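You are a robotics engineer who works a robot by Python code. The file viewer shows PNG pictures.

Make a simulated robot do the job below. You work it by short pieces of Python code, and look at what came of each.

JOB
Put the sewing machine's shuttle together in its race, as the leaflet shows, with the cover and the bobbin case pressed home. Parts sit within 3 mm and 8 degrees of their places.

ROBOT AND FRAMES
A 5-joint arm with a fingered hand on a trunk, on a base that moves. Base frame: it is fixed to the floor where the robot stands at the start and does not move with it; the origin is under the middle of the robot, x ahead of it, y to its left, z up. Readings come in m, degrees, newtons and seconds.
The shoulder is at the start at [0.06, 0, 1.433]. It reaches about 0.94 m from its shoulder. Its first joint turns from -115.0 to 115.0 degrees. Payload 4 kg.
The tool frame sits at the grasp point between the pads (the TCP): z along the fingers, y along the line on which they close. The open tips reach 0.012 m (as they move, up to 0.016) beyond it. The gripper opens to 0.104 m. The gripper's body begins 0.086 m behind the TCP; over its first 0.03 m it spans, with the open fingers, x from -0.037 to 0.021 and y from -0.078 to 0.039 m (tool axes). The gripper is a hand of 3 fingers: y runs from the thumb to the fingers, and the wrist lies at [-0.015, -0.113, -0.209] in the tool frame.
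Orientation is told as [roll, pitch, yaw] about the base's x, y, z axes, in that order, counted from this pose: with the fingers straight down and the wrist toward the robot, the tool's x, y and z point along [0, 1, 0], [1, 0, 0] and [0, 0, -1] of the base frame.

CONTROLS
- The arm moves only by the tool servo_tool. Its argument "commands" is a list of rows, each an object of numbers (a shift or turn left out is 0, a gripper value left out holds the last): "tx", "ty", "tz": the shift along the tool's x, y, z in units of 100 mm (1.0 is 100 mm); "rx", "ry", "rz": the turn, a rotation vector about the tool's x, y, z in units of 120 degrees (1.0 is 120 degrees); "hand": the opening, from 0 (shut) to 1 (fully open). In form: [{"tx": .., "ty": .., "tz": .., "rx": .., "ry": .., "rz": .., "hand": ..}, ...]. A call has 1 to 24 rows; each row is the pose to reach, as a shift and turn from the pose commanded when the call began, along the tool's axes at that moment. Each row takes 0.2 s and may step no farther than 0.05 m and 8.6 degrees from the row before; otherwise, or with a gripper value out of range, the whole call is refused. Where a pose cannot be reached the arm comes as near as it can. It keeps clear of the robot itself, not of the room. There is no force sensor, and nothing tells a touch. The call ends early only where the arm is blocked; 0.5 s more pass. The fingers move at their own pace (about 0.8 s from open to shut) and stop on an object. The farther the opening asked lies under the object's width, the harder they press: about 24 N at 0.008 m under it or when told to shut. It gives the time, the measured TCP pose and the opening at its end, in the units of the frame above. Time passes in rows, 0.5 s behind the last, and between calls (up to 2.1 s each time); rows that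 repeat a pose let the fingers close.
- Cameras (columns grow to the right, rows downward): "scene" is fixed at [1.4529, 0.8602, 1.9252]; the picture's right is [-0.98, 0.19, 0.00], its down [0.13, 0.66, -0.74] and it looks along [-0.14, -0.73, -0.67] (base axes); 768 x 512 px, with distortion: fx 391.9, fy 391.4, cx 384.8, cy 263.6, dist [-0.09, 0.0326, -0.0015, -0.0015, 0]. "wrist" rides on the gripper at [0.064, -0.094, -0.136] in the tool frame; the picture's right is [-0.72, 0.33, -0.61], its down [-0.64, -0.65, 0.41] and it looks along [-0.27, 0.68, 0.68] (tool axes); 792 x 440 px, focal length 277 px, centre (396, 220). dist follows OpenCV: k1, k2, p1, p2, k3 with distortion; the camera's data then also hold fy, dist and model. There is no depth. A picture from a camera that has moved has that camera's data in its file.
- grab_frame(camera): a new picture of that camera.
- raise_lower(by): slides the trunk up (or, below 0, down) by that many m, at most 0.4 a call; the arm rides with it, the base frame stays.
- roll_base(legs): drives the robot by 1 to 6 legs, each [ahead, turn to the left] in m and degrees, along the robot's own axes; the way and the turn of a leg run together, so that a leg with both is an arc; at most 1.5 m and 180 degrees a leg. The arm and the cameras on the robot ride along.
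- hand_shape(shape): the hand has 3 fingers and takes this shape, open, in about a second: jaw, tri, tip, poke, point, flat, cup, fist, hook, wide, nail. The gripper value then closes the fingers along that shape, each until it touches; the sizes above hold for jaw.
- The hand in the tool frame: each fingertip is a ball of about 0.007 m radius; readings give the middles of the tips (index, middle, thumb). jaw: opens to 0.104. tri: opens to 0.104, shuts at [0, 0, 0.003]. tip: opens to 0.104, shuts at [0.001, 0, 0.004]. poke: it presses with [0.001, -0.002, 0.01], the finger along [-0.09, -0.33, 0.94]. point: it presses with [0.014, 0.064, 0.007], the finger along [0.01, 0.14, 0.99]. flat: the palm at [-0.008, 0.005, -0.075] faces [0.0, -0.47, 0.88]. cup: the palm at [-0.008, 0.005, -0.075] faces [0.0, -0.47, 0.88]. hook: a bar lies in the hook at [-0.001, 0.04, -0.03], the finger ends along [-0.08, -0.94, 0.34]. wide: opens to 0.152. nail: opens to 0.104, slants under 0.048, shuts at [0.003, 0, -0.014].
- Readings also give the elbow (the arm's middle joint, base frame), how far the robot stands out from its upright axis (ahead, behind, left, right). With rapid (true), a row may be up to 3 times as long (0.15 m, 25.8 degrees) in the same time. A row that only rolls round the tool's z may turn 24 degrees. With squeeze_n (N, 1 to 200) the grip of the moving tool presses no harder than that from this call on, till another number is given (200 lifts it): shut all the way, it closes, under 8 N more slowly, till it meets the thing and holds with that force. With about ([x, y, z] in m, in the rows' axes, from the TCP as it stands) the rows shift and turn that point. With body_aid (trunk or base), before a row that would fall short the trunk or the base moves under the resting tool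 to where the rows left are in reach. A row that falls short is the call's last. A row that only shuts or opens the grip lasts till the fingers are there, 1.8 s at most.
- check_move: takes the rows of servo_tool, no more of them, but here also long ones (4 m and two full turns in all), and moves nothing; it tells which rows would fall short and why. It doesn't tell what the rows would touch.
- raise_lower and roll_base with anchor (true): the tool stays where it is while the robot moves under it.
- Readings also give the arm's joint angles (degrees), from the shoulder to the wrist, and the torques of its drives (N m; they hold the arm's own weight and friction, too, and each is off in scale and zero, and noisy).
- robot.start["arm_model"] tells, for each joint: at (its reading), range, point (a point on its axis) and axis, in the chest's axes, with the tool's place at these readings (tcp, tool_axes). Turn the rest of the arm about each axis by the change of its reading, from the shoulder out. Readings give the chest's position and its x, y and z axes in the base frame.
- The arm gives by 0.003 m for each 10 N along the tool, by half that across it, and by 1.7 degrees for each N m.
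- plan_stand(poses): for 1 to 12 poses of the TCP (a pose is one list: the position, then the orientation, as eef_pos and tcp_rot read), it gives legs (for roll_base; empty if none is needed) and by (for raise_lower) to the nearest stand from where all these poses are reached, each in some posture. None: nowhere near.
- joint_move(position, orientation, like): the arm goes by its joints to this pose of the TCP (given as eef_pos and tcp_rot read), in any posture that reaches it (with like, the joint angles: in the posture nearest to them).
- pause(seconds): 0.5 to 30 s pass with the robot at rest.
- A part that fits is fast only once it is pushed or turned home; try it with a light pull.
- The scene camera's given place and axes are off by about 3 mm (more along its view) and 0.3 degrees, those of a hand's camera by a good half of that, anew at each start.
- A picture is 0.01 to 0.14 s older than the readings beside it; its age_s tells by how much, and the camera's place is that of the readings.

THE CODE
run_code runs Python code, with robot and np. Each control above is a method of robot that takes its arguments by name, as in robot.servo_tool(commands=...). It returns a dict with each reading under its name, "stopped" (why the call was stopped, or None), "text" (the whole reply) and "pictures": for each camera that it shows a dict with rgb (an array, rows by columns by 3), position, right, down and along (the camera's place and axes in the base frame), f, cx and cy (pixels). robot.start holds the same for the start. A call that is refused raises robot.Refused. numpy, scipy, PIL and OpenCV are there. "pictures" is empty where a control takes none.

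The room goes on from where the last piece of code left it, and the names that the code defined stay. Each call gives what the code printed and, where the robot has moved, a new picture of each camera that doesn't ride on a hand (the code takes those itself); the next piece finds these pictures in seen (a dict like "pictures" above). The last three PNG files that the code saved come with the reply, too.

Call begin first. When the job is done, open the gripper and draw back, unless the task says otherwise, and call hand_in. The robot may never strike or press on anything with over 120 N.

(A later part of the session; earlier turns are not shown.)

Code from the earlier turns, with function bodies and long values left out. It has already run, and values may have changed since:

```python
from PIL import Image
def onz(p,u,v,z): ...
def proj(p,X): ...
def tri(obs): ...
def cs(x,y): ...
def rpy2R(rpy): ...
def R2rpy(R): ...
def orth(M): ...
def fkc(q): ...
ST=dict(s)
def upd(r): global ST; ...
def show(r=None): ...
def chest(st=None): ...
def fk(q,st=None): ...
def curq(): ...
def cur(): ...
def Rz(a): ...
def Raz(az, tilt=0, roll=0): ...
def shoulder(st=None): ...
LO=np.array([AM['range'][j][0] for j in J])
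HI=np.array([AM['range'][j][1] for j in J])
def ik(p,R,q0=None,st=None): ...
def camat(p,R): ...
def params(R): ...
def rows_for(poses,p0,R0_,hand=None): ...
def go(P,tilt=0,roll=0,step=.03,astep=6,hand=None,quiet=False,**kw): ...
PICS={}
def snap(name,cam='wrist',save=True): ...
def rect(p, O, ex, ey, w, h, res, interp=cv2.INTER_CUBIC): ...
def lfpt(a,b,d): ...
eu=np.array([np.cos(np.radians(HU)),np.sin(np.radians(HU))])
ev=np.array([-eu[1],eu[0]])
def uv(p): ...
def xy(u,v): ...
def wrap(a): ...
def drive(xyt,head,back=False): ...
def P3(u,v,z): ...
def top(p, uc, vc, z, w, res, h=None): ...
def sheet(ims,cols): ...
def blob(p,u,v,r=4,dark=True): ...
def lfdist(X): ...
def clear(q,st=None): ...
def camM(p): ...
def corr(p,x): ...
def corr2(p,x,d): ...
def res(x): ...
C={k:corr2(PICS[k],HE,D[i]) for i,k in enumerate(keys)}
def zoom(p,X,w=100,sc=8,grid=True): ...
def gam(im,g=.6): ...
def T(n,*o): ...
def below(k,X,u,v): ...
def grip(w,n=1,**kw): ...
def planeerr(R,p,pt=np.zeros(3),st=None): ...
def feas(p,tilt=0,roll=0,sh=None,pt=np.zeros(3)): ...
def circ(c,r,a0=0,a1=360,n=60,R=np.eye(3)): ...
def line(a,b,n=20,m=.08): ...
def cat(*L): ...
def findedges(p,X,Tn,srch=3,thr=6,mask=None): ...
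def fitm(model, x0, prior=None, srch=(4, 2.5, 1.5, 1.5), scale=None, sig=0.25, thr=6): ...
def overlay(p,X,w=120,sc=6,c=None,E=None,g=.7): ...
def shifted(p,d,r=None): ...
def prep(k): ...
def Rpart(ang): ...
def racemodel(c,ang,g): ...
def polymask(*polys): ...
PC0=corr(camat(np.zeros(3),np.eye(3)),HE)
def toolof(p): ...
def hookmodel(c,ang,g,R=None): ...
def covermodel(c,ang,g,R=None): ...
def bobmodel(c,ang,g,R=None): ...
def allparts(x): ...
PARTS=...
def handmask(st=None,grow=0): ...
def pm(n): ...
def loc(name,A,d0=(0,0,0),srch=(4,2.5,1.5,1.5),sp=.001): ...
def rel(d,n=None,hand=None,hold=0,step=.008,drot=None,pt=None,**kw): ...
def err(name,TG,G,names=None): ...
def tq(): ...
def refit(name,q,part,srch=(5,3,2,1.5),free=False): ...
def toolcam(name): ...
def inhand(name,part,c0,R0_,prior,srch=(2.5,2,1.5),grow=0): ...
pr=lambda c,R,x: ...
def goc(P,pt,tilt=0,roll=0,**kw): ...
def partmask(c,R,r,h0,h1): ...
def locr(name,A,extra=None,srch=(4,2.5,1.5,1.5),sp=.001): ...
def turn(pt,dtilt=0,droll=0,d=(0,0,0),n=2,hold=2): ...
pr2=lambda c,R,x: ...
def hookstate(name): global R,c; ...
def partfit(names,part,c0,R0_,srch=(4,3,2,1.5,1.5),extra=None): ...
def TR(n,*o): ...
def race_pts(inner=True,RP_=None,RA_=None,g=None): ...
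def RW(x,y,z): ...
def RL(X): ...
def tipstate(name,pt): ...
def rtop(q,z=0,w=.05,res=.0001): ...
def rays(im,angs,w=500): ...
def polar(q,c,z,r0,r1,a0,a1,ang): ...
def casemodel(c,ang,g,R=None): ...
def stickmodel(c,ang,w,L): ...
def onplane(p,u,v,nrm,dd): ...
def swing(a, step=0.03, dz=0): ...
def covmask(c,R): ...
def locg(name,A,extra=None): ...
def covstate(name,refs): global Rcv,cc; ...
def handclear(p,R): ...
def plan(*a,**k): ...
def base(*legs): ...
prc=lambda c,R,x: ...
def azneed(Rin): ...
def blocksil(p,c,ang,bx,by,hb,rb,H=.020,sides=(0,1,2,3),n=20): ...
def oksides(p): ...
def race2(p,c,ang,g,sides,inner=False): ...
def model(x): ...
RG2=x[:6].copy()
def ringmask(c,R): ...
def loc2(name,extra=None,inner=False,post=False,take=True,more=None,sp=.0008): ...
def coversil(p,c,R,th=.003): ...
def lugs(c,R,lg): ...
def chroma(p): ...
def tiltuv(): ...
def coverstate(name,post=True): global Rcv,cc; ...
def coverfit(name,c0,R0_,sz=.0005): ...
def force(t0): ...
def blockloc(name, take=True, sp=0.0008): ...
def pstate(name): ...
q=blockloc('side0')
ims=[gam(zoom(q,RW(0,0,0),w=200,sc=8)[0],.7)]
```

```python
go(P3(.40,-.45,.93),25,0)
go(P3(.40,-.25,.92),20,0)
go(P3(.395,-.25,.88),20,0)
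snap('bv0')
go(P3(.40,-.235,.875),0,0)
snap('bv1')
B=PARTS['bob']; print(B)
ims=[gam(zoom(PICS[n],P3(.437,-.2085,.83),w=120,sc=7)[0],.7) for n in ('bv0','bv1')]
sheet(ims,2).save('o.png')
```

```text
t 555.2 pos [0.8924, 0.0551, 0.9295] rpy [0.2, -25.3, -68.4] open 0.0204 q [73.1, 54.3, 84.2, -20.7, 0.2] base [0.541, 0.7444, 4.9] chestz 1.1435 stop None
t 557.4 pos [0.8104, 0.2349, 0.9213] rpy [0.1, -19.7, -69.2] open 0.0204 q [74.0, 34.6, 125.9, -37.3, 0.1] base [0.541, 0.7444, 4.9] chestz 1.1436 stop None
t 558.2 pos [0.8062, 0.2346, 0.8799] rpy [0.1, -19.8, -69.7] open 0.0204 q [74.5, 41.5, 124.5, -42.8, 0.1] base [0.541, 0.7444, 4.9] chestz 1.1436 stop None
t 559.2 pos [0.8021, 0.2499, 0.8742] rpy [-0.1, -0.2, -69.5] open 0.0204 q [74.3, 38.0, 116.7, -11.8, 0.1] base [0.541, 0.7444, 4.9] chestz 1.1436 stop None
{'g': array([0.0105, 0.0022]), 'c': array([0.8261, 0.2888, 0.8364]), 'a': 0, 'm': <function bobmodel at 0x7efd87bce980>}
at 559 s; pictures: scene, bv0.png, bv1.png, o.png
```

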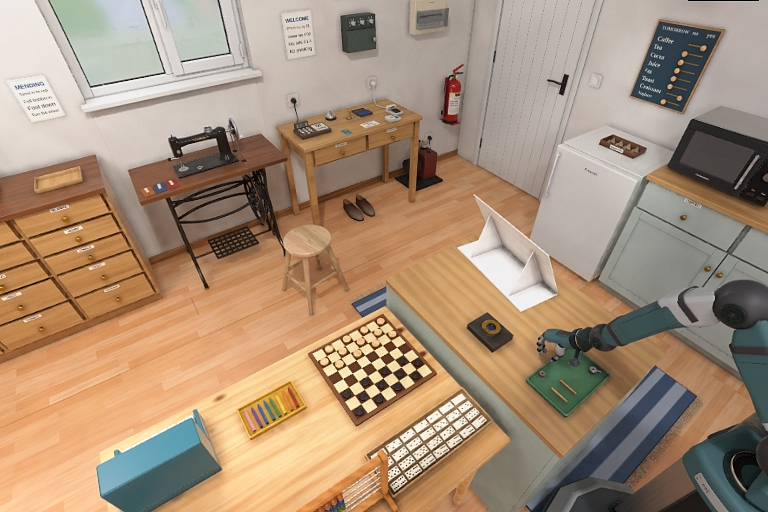

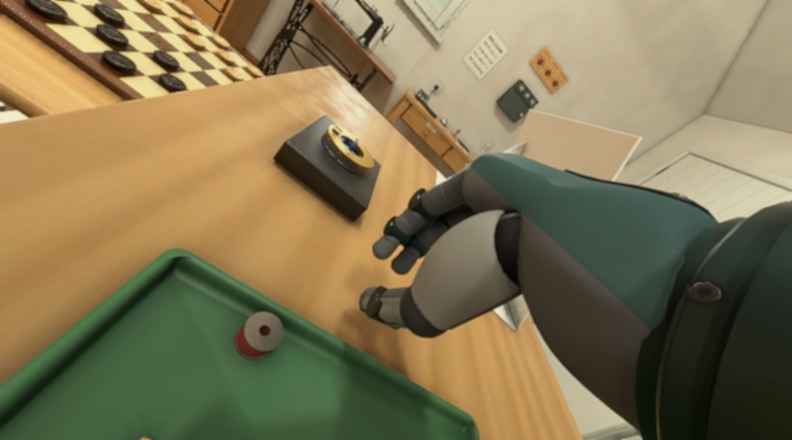

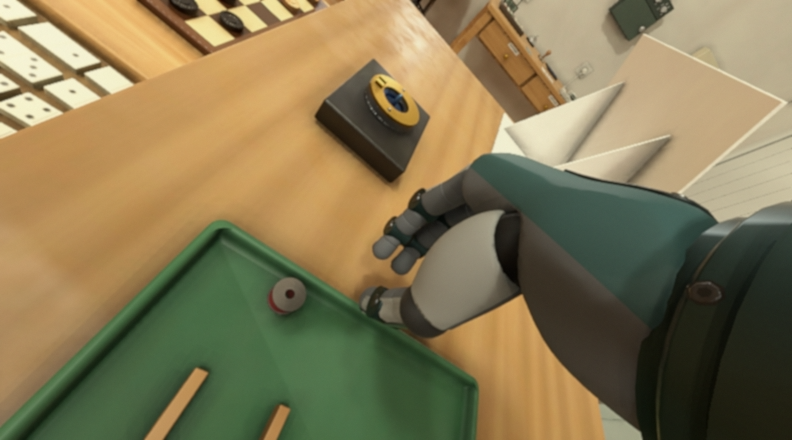

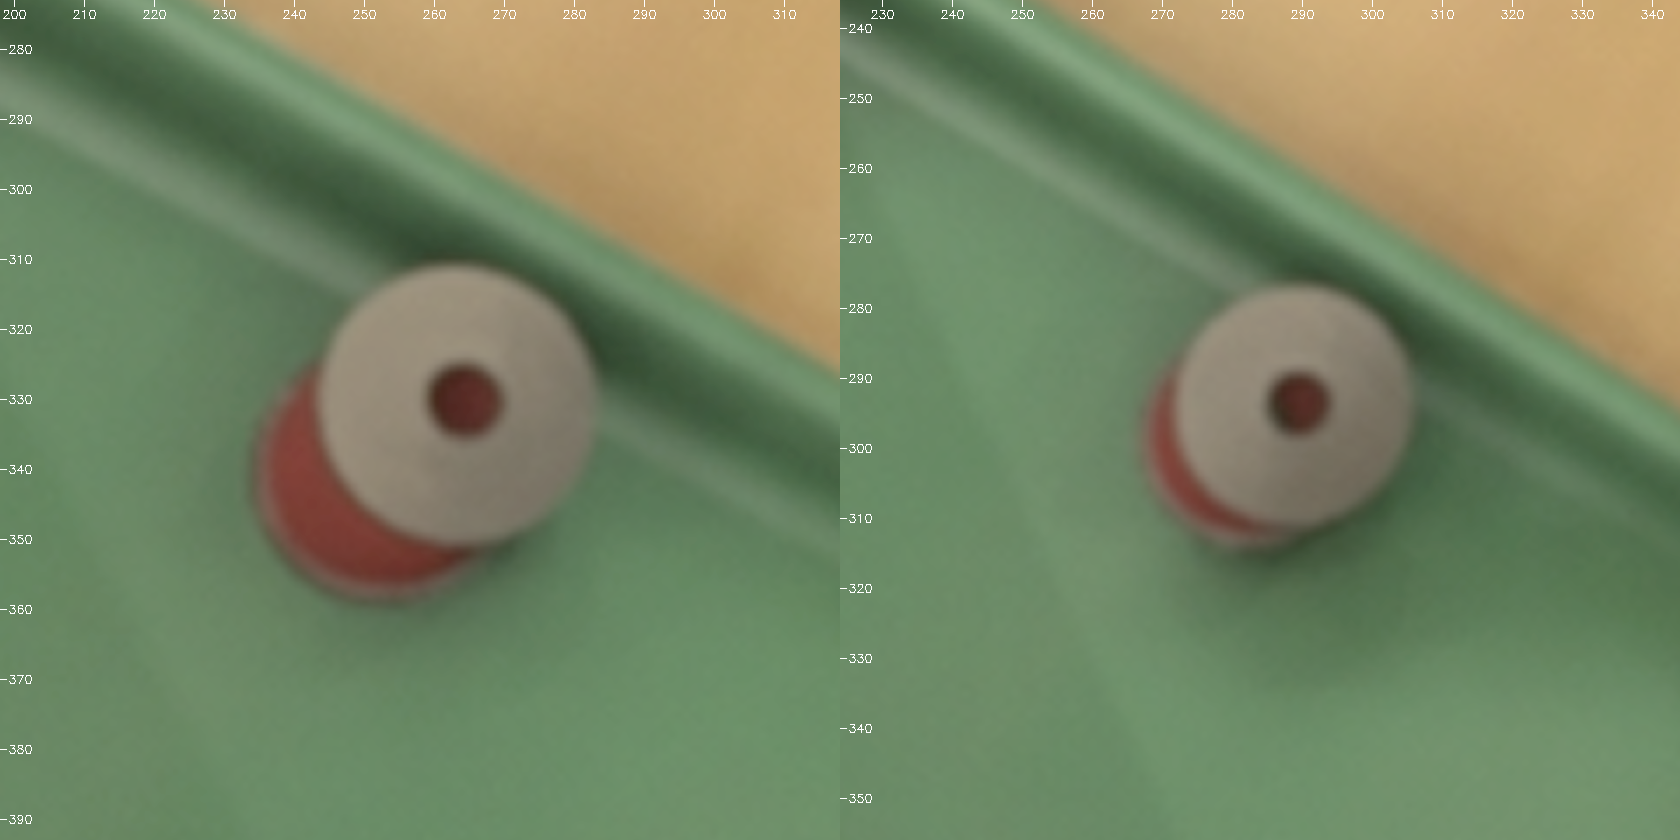

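```python
go(P3(.375,-.30,.875),0,0)
snap('bv2',save=False)
for n in ('bv0','bv1','bv2'): prep(n)
names=['bv0','bv1','bv2']
def model(x):
    out=[]
    for i,n in enumerate(names):
        q=shifted(C[n],x[5+6*i:8+6*i],x[8+6*i:11+6*i]);out.append((q,*bobmodel(x[:3],0,x[3:5]),handmask(q['st'])))
    return out
x0=np.r_[B['c'],.0105,.0027,np.zeros(18)]
pr=lambda x:np.concatenate([np.r_[x[5+6*i:8+6*i]/.0008,x[8+6*i:11+6*i]/.0012] for i in range(3)])
x,sd,rms,n_,E=fitm(model,x0,prior=pr,srch=(7,4,2,1.5),scale=.001)
print(x[:5],uv(x[:3]),sd[:5],rms,n_)
ims=[]
for i,n in enumerate(names):
    q=model(x)[i][0];C[n]=q
    for z in (.8252,.838):
        ims.append(gam(rect(q,P3(.40,-.245,z),np.r_[eu[:2],0],np.r_[ev[:2],0],.07,.06,.000125),.7))
sheet(ims[0::2]+ims[1::2],3).save('o.png')
```

```text
t 560.3 pos [0.8079, 0.1782, 0.8738] rpy [0.0, 0.3, -71.4] open 0.0204 q [76.3, 44.8, 101.5, -3.0, 0.0] base [0.541, 0.7444, 4.9] chestz 1.1436 stop None
[0.8262 0.2889 0.8367 0.0101 0.0028] [ 0.4372 -0.2085] [0.0005 0.0008 0.0018 0.0001 0.0001] 0.1397310832813353 149
at 560 s; pictures: scene, o.png
```

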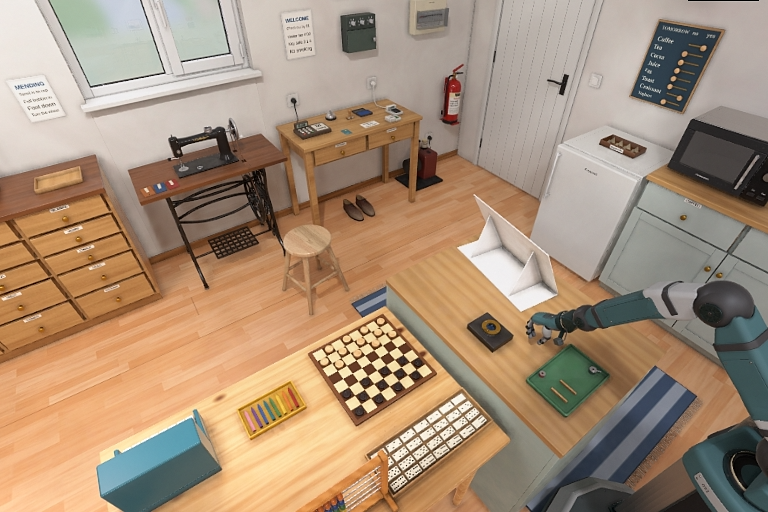

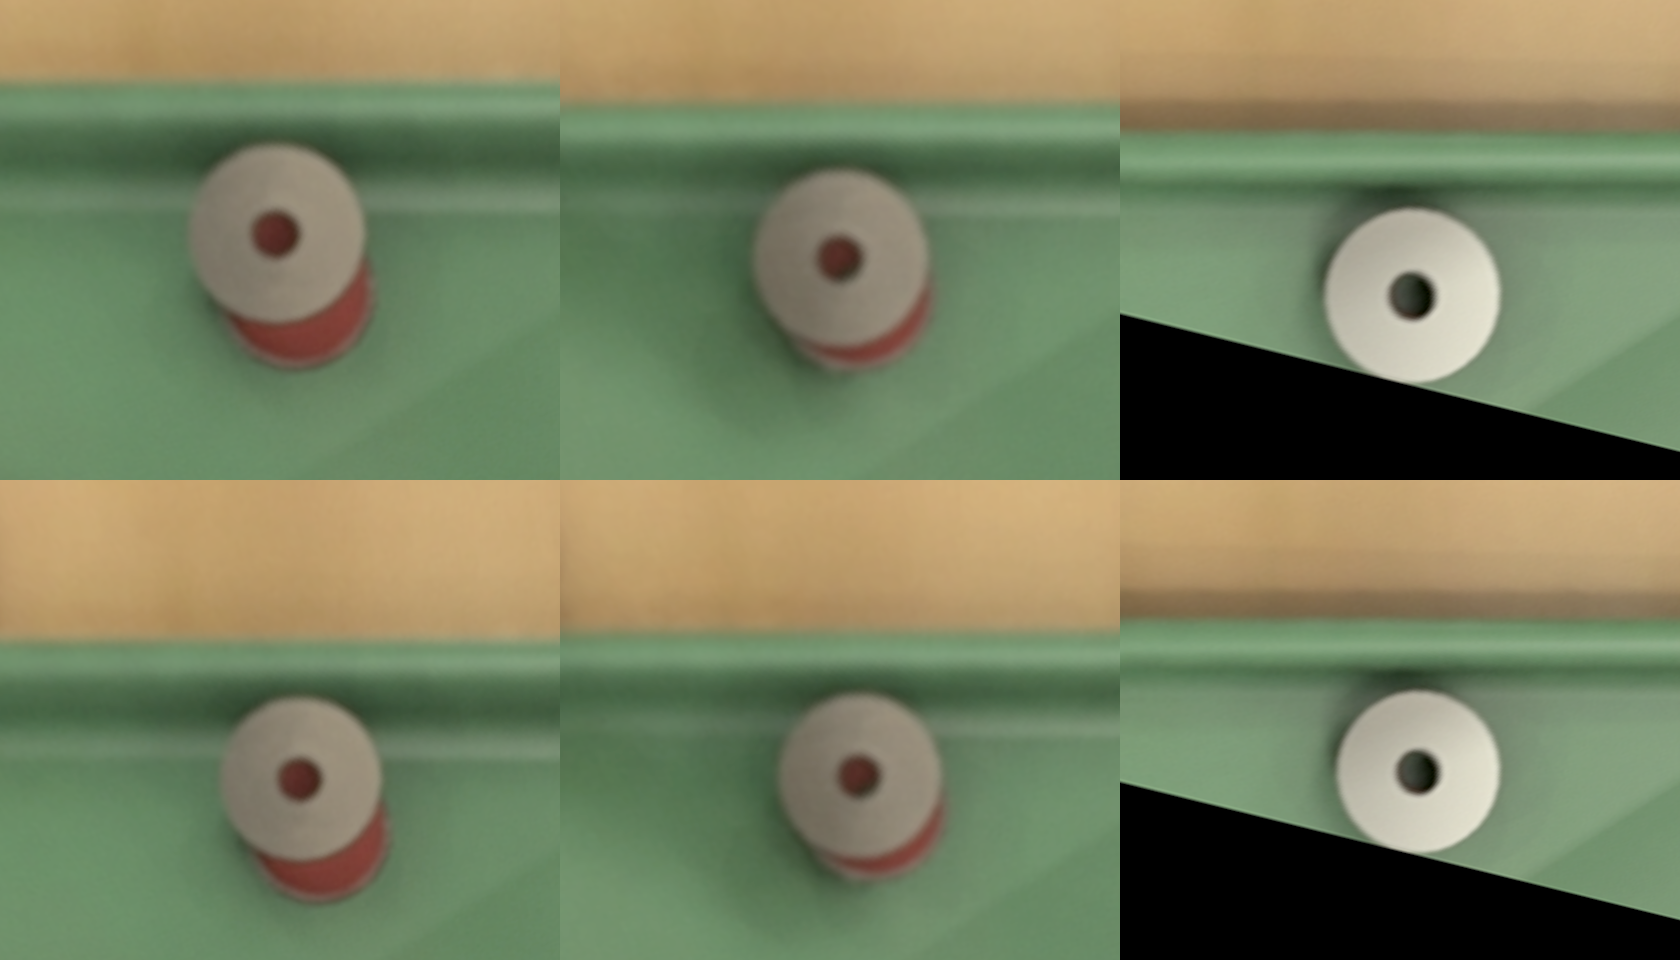

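```python
B['c']=np.r_[x[:2],.8364];B['g']=np.array([.01015,.0028])
go(P3(.42,-.25,.92),0,0)
ims=[]
for s in ('poke','point','tip'):
    upd(robot.hand_shape(shape=s));print(s,ST['opening'],ST['fingertips']);p=snap('sh_'+s,save=False);ims.append(p['rgb'])
sheet(ims,2).save('o.png')
```

```text
t 561.4 pos [0.8255, 0.2454, 0.9203] rpy [-0.2, -0.2, -67.1] open 0.0204 q [72.2, 32.7, 114.9, -4.9, -0.2] base [0.541, 0.7444, 4.9] chestz 1.143 stop None
poke 0.0001 [[0.0015, 0.0063, 0.005], [-0.0091, -0.003, -0.0436], [0.01, 0.0018, -0.0385]]
point 0.0001 [[0.0134, 0.0592, 0.0026], [-0.0104, -0.0085, -0.0521], [0.02, 0.0331, -0.027]]
tip 0.0957 [[0.0017, 0.0545, 0.0037], [-0.0087, -0.0052, -0.0479], [0.0019, -0.0552, 0.0028]]
at 566 s; pictures: scene, o.png
```

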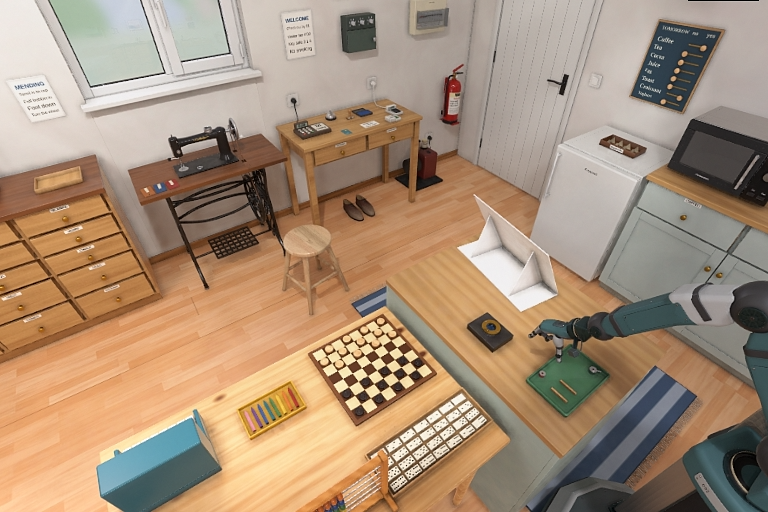

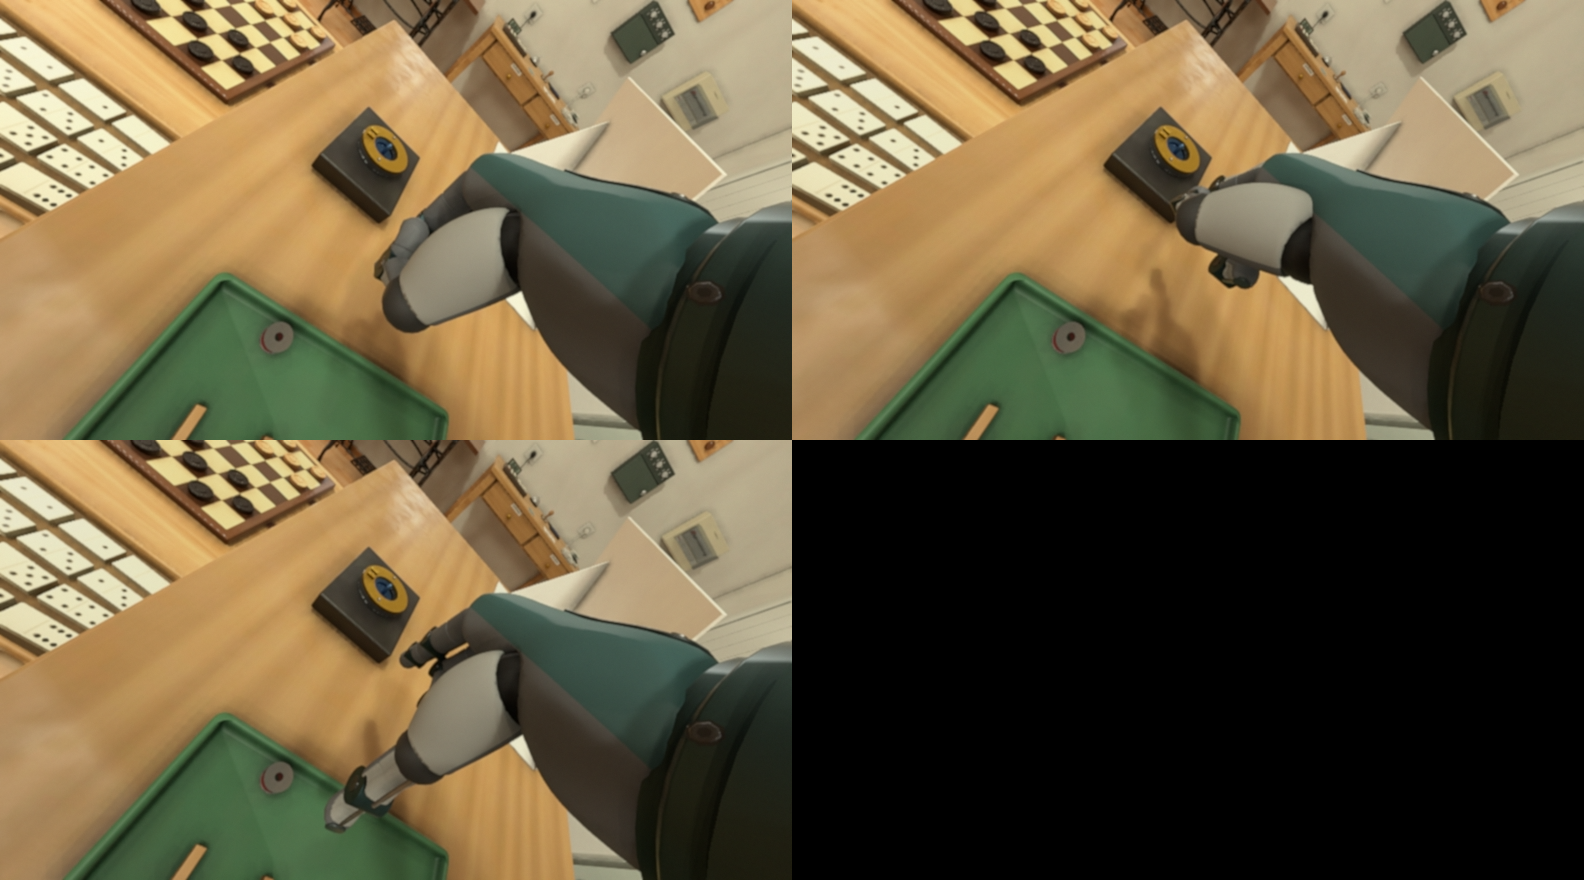

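```python
upd(robot.hand_shape(shape='point'));IP=np.array(ST['fingertips'][0]);print(ST['fingertips'])
e3u=np.r_[eu[:2],0];e3v=np.r_[ev[:2],0];ez=np.array([0,0,1.])
TGb=B['c']-e3v*.002+ez*.0065
goc(TGb+ez*.04,IP,20,0)
goc(TGb+ez*.012,IP,20,0)
snap('bd0');q=prep('bd0')
tp,tR=toolof(q)
print([ (uv(tp+tR@np.array(f)).round(4),round((tp+tR@np.array(f))[2],4)) for f in ST['fingertips']])
X=cat(pm('bob'),circ(tp+tR@IP,.0065,n=12))[0]
sheet([overlay(q,X,w=140,sc=7)],1).save('o.png')
```

```text
[[0.0131, 0.0592, 0.0029], [-0.0104, -0.0074, -0.0547], [0.0189, 0.0317, -0.0259]]
t 570.9 pos [0.794, 0.334, 0.8648] rpy [0.1, -20.0, -66.6] open 0.0004 q [71.5, 40.2, 140.8, -58.0, 0.1] base [0.541, 0.7444, 4.9] chestz 1.1435 stop None
t 571.6 pos [0.792, 0.3345, 0.8384] rpy [0.0, -19.9, -66.8] open 0.0004 q [71.7, 46.0, 138.7, -61.5, 0.1] base [0.541, 0.7444, 4.9] chestz 1.1435 stop None
[(array([ 0.4372, -0.2098]), np.float64(0.8558)), (array([ 0.4162, -0.1269]), np.float64(0.8893)), (array([ 0.4426, -0.1726]), np.float64(0.8743))]
at 572 s; pictures: scene, bd0.png, o.png
```

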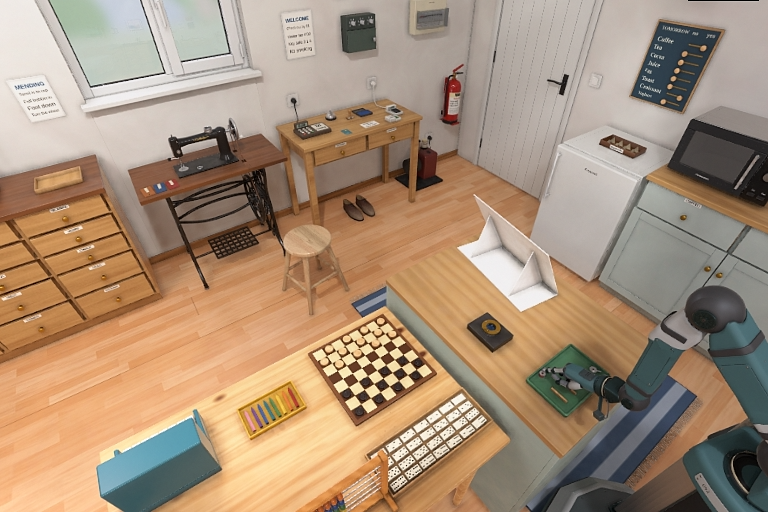

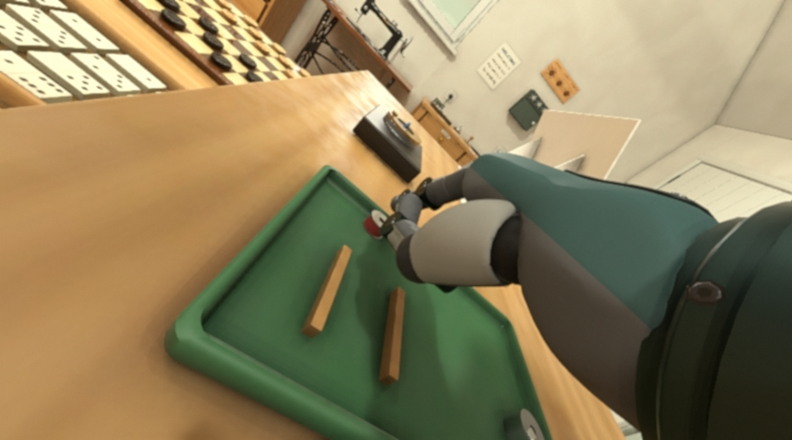

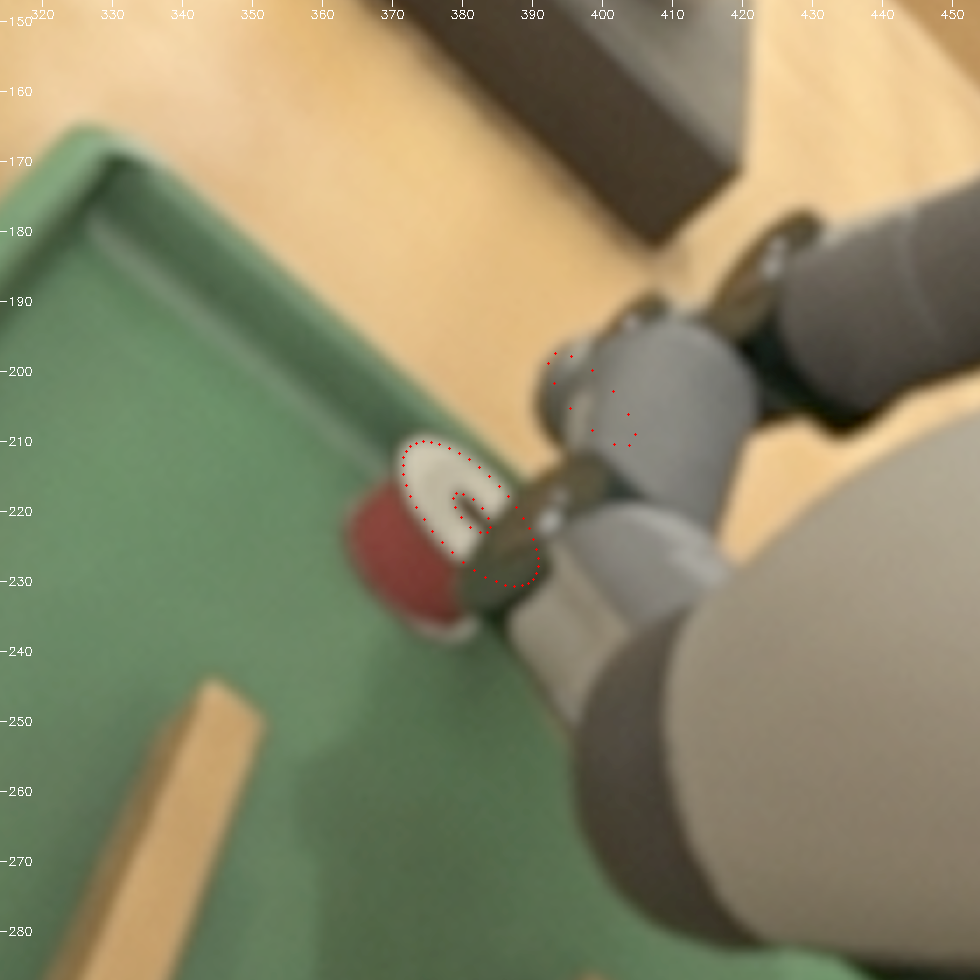

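```python
print(LO,HI)
Rr,az=feas(TGb+e3v*.03,20,0,pt=IP);print(ik(TGb+e3v*.03-Rr@IP,Rr))
rel([0,0,-.008],step=.004,hold=1);t0=tq()
ims=[]
def st(n):
    snap(n,save=False);q=prep(n);tp,tR=toolof(q);X=tp+tR@np.array(ST['fingertips'][0])
    print(n,uv(X).round(4),X[2].round(4),'F',force(t0).round(1),ST['fingertips'][0]);ims.append(overlay(q,pm('bob')[0],w=70,sc=7))
st('bd1')
rel([0,0,-.004],step=.002,hold=1);st('bd2')
rel([0,0,-.002],step=.002,hold=1);st('bd3')
rel(e3v*.006,step=.002,hold=1);st('bd4')
sheet(ims,4).save('o.png')
```

```text
[-112.  -18.    2. -115. -172.] [112. 155. 147. 115. 172.]
(array([ 71.8019,  47.6172, 142.7998, -67.4148,  -0.0042]), np.float64(0.005714077250584003), np.float64(0.00590528284249621))
bd1 [ 0.4376 -0.2099] 0.8479 F [0. 0. 0.] [0.0131, 0.0592, 0.0029]
bd2 [ 0.4387 -0.2097] 0.8444 F [0.7 0.4 0.3] [0.0131, 0.0592, 0.0029]
bd3 [ 0.4373 -0.2107] 0.8422 F [ 0.5 -1.2 -0.8] [0.0131, 0.0592, 0.0029]
bd4 [ 0.438  -0.2058] 0.846 F [ 0.5 -1.3 -1.3] [0.0139, 0.0621, -0.0001]
at 575 s; pictures: scene, o.png
```

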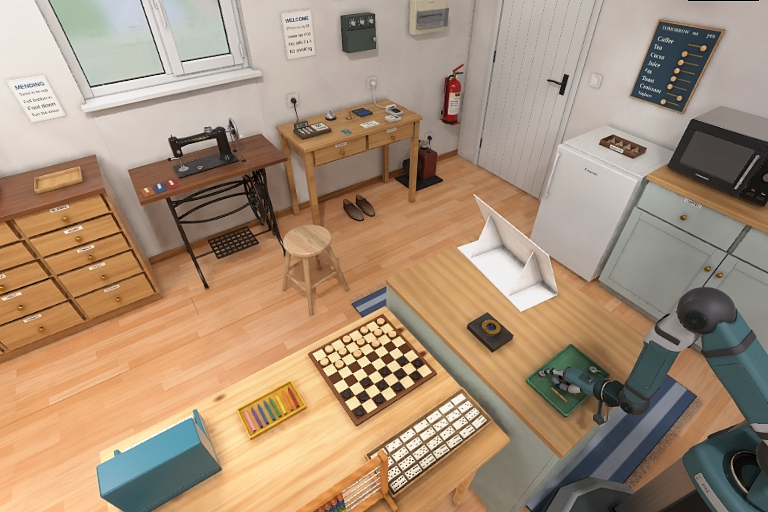

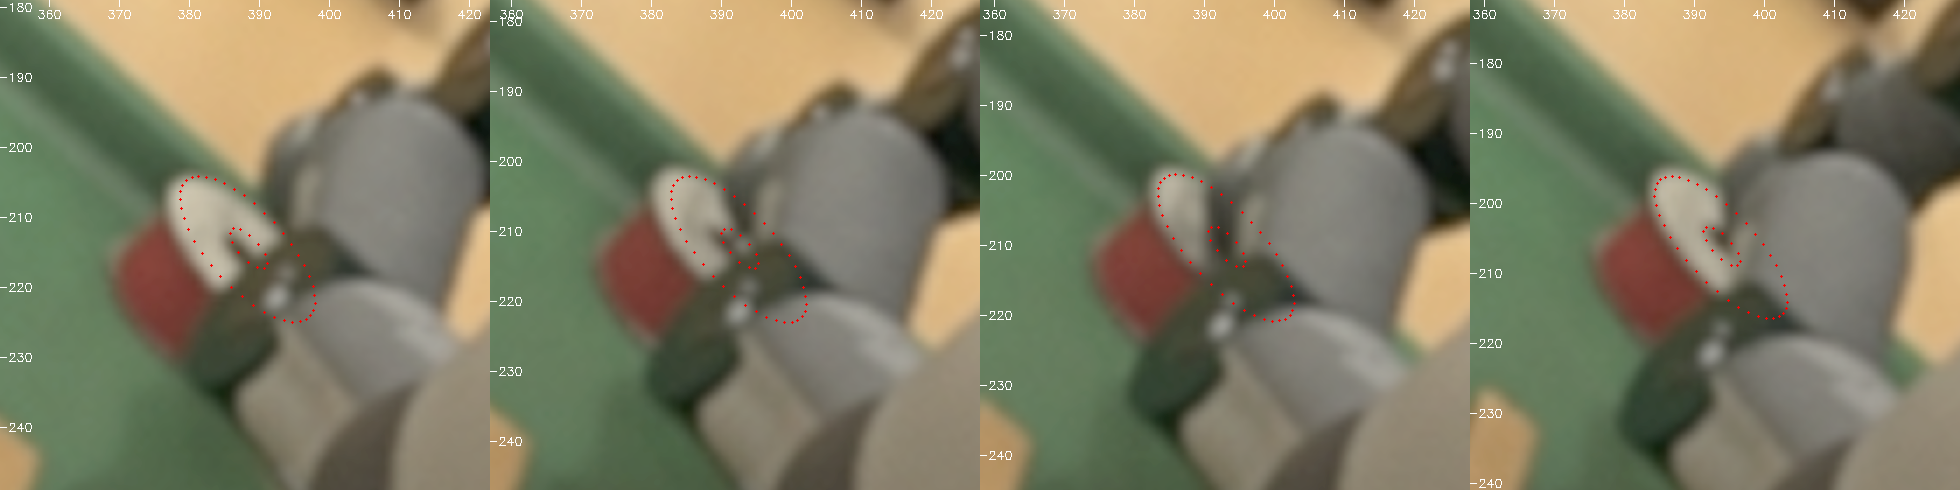

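```python
ims=[]
for n in ('bd3','bd4'):
    q=C[n];tp,tR=toolof(q);X=tp+tR@np.array(q['st']['fingertips'][0]);print(q['st']['fingertips'],q['st']['eef_pos'],q['st']['opening'])
    ims.append(overlay(q,cat(pm('bob'),circ(X,.0065,n=12))[0],w=90,sc=10,c=(400,205)))
sheet(ims,2).save('o.png')
print(robot.start['text'][:3000])
```

```text
[[0.0131, 0.0592, 0.0029], [-0.0095, -0.007, -0.0567], [0.0178, 0.0304, -0.0272]] [0.7929, 0.3343, 0.825] 0.0004
[[0.0139, 0.0621, -0.0001], [-0.0095, -0.007, -0.0567], [0.0178, 0.0304, -0.0272]] [0.7898, 0.3387, 0.825] 0.0004
time: 0.0
eef_pos: [0.3098, -0.1361, 0.9636]
tcp_rot: [3.1, -28.3, -35.1]
opening: 0.1036
shape: jaw
fingertips: [[0.0066, 0.0578, 0.0032], [-0.0112, 0.0583, 0.0046], [0.0001, -0.0599, 0.0011]]
joint angles: [32.2, 98.6, 0.0, 130.9, 0.0, -115.0, 3.1]
joint torques: [0.65, -15.73, -0.58, 4.08, -0.02, -0.64, 0.11]
elbow: [0.338, -0.1781, 1.3435]
trunk travel left (down, up): [-0.946, 0.044]
robot x, y, heading: [-0.002, 0.0018, -0.2]
stands out: [0.423, 0.286, 0.326, 0.326]
chest position: [-0.0005, 0.0006, 1.4393]
chest axes: [[1.0, 0.0, 0.0], [0.0, 1.0, 0.0], [0.0, 0.0, 1.0]]
at 575 s; pictures: o.png
```

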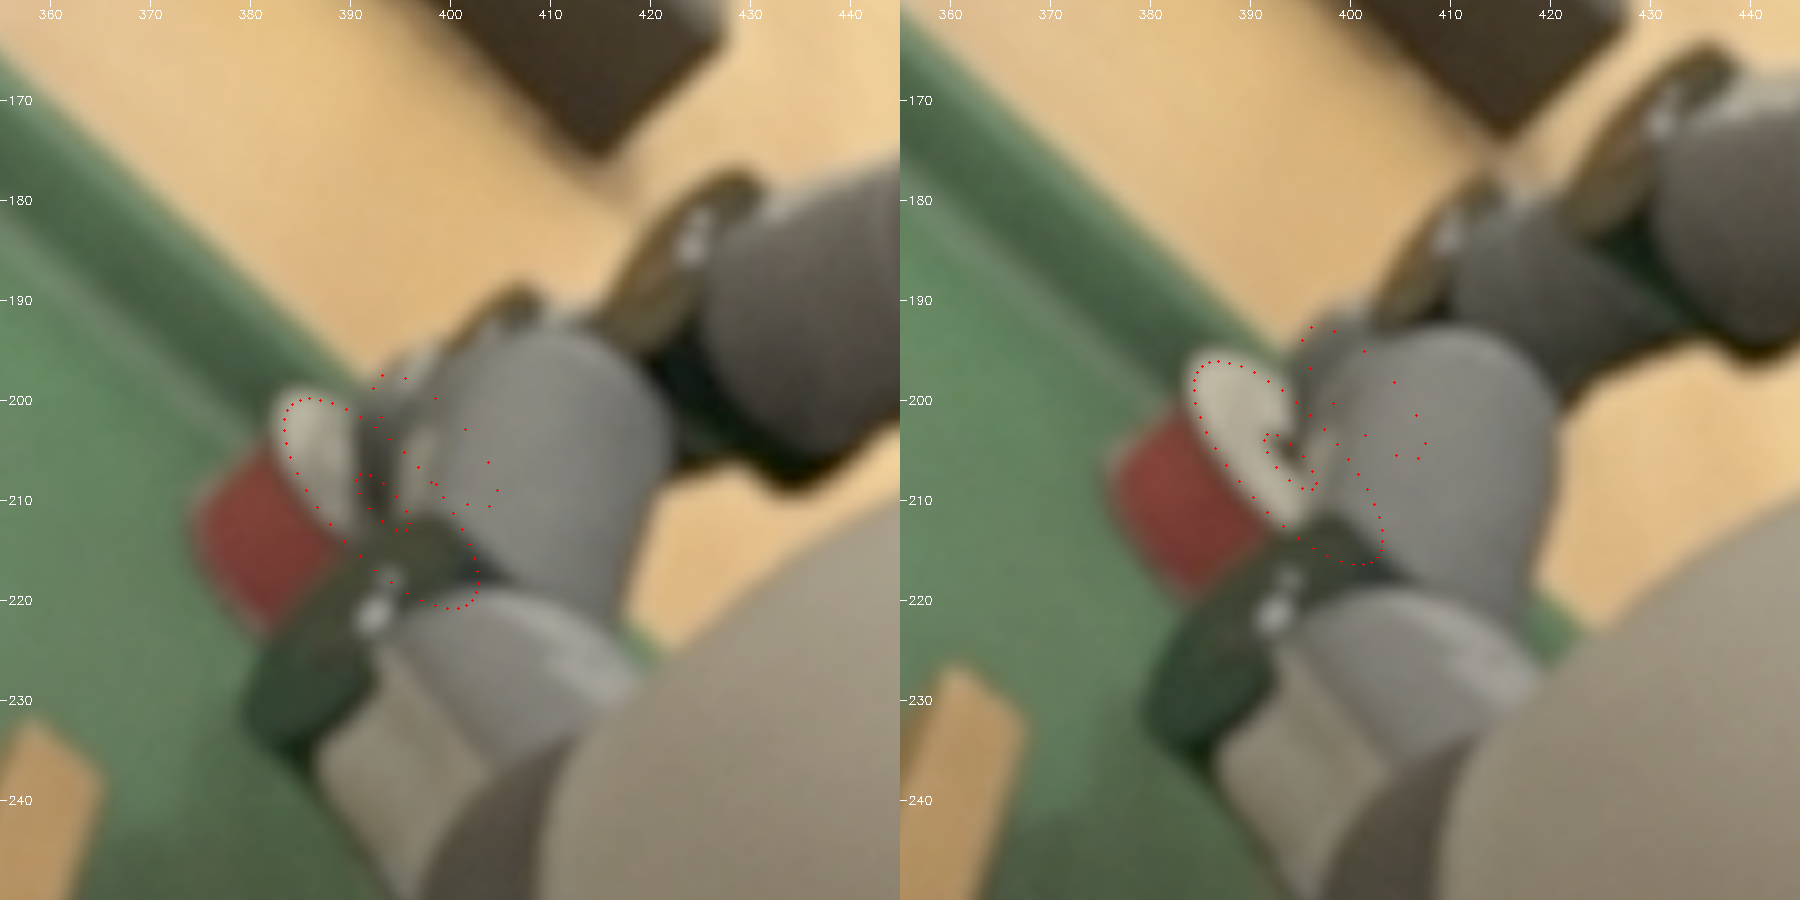

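```python
ims=[]
rel([0,0,.002],hold=1)
rel(-e3v*.005,step=.003,hold=1);t0=tq();st('bd5')
rel([0,0,-.004],step=.002,hold=1);st('bd6')
rel([0,0,-.002],step=.002,hold=1);st('bd7')
sheet(ims,4).save('o.png')
```

```text
bd5 [ 0.438  -0.2099] 0.848 F [0. 0. 0.] [0.0139, 0.0621, -0.0001]
bd6 [ 0.4379 -0.2118] 0.8447 F [ 0.  -0.  -0.5] [0.0139, 0.0621, -0.0001]
bd7 [ 0.439  -0.2121] 0.8433 F [ 0.3 -1.  -1.2] [0.0139, 0.0621, -0.0001]
at 578 s; pictures: scene, o.png
```

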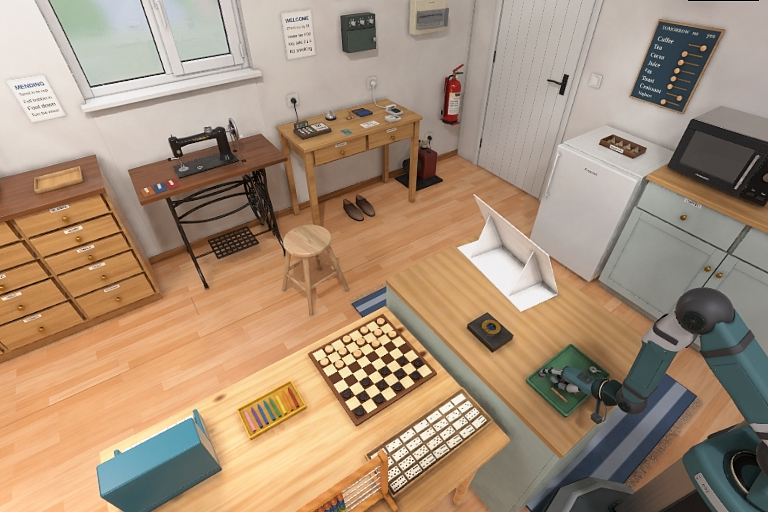

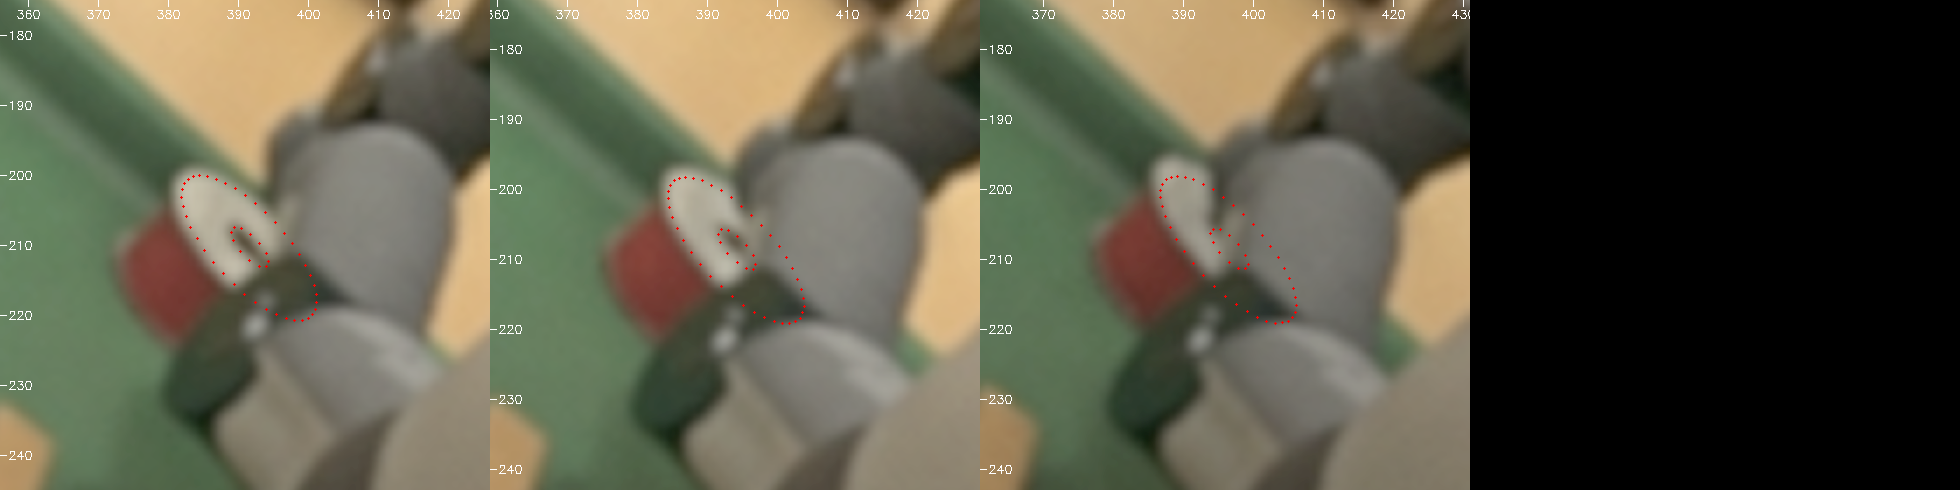

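```python
ims=[]
rel([0,0,-.0015],step=.002,hold=1);st('bd8')
rel(e3v*.006,step=.002,hold=1);st('bd9')
sheet(ims,4).save('o.png')
```

```text
bd8 [ 0.4374 -0.2112] 0.8441 F [ 1.9 -1.2 -0.7] [0.0136, 0.0632, -0.0025]
bd9 [ 0.4371 -0.207 ] 0.8422 F [ 1.7 -1.7 -1.6] [0.0135, 0.0637, -0.0005]
at 579 s; pictures: scene, o.png
```

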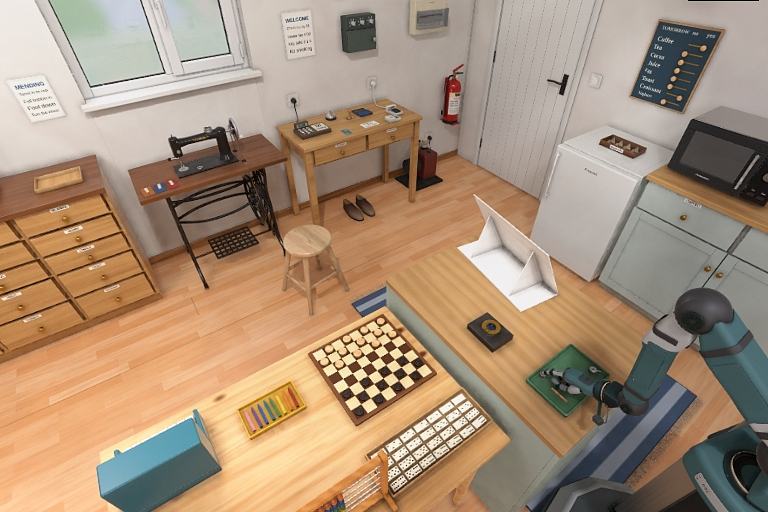

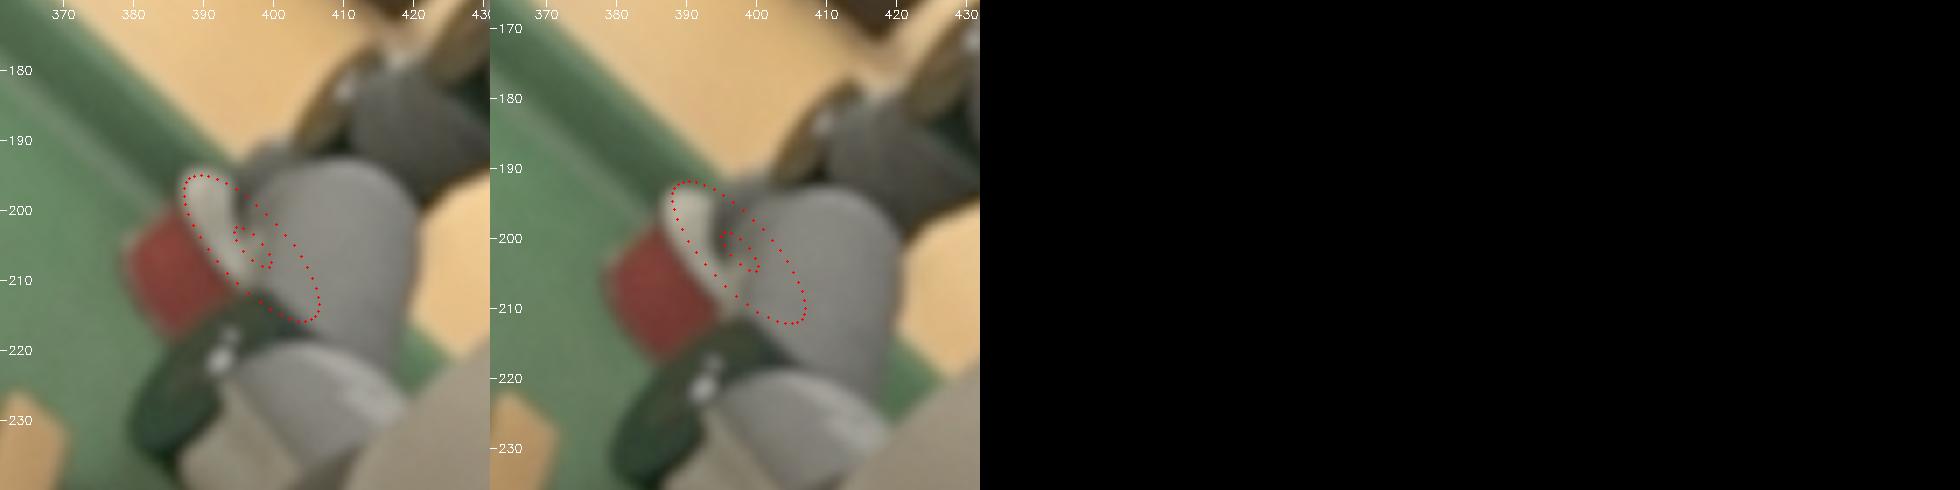

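```python
ims=[]
rel(np.array([0,0,-.0015])-e3v*.001,step=.002,hold=1);st('bd10')
rel(e3v*.005,step=.0017,hold=1);st('bd11')
sheet(ims,2).save('o.png')
```

```text
bd10 [ 0.4375 -0.2072] 0.8414 F [ 0.9 -1.7 -0.3] [0.0135, 0.0637, -0.0005]
bd11 [ 0.4366 -0.2014] 0.8384 F [ 1.7 -2.6 -0.1] [0.0127, 0.0623, 0.001]
at 581 s; pictures: scene, o.png
```

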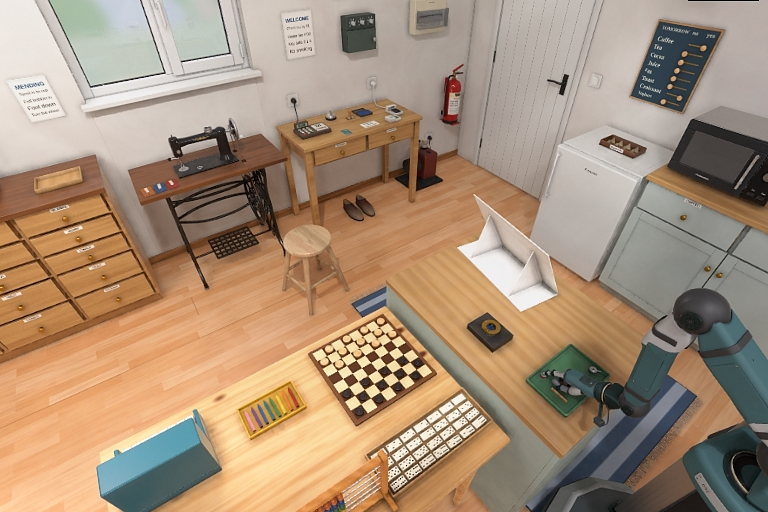

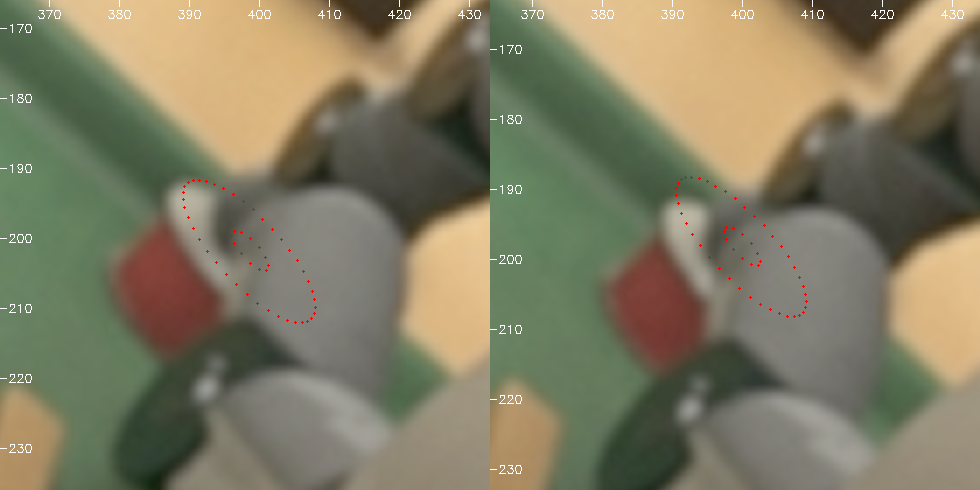

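```python
ims=[]
def st2(n):
    snap(n,save=False);q=prep(n);tp,tR=toolof(q);X=tp+tR@np.array(ST['fingertips'][0])
    print(n,uv(X).round(4),X[2].round(4),'F',force(t0).round(1),ST['fingertips'][0]);ims.append(gam(zoom(q,(392,205),w=60,sc=8)[0],.7))
for n in ('bd8','bd10','bd11'): ims.append(gam(zoom(C[n],(392,205),w=60,sc=8)[0],.7))
rel(e3v*.005+ez*.0005,step=.0017,hold=1);st2('bd12')
sheet(ims,4).save('o.png')
```

```text
bd12 [ 0.4367 -0.1974] 0.841 F [ 2.5 -4.  -1.3] [0.0145, 0.0636, 0.0001]
at 582 s; pictures: scene, o.png
```

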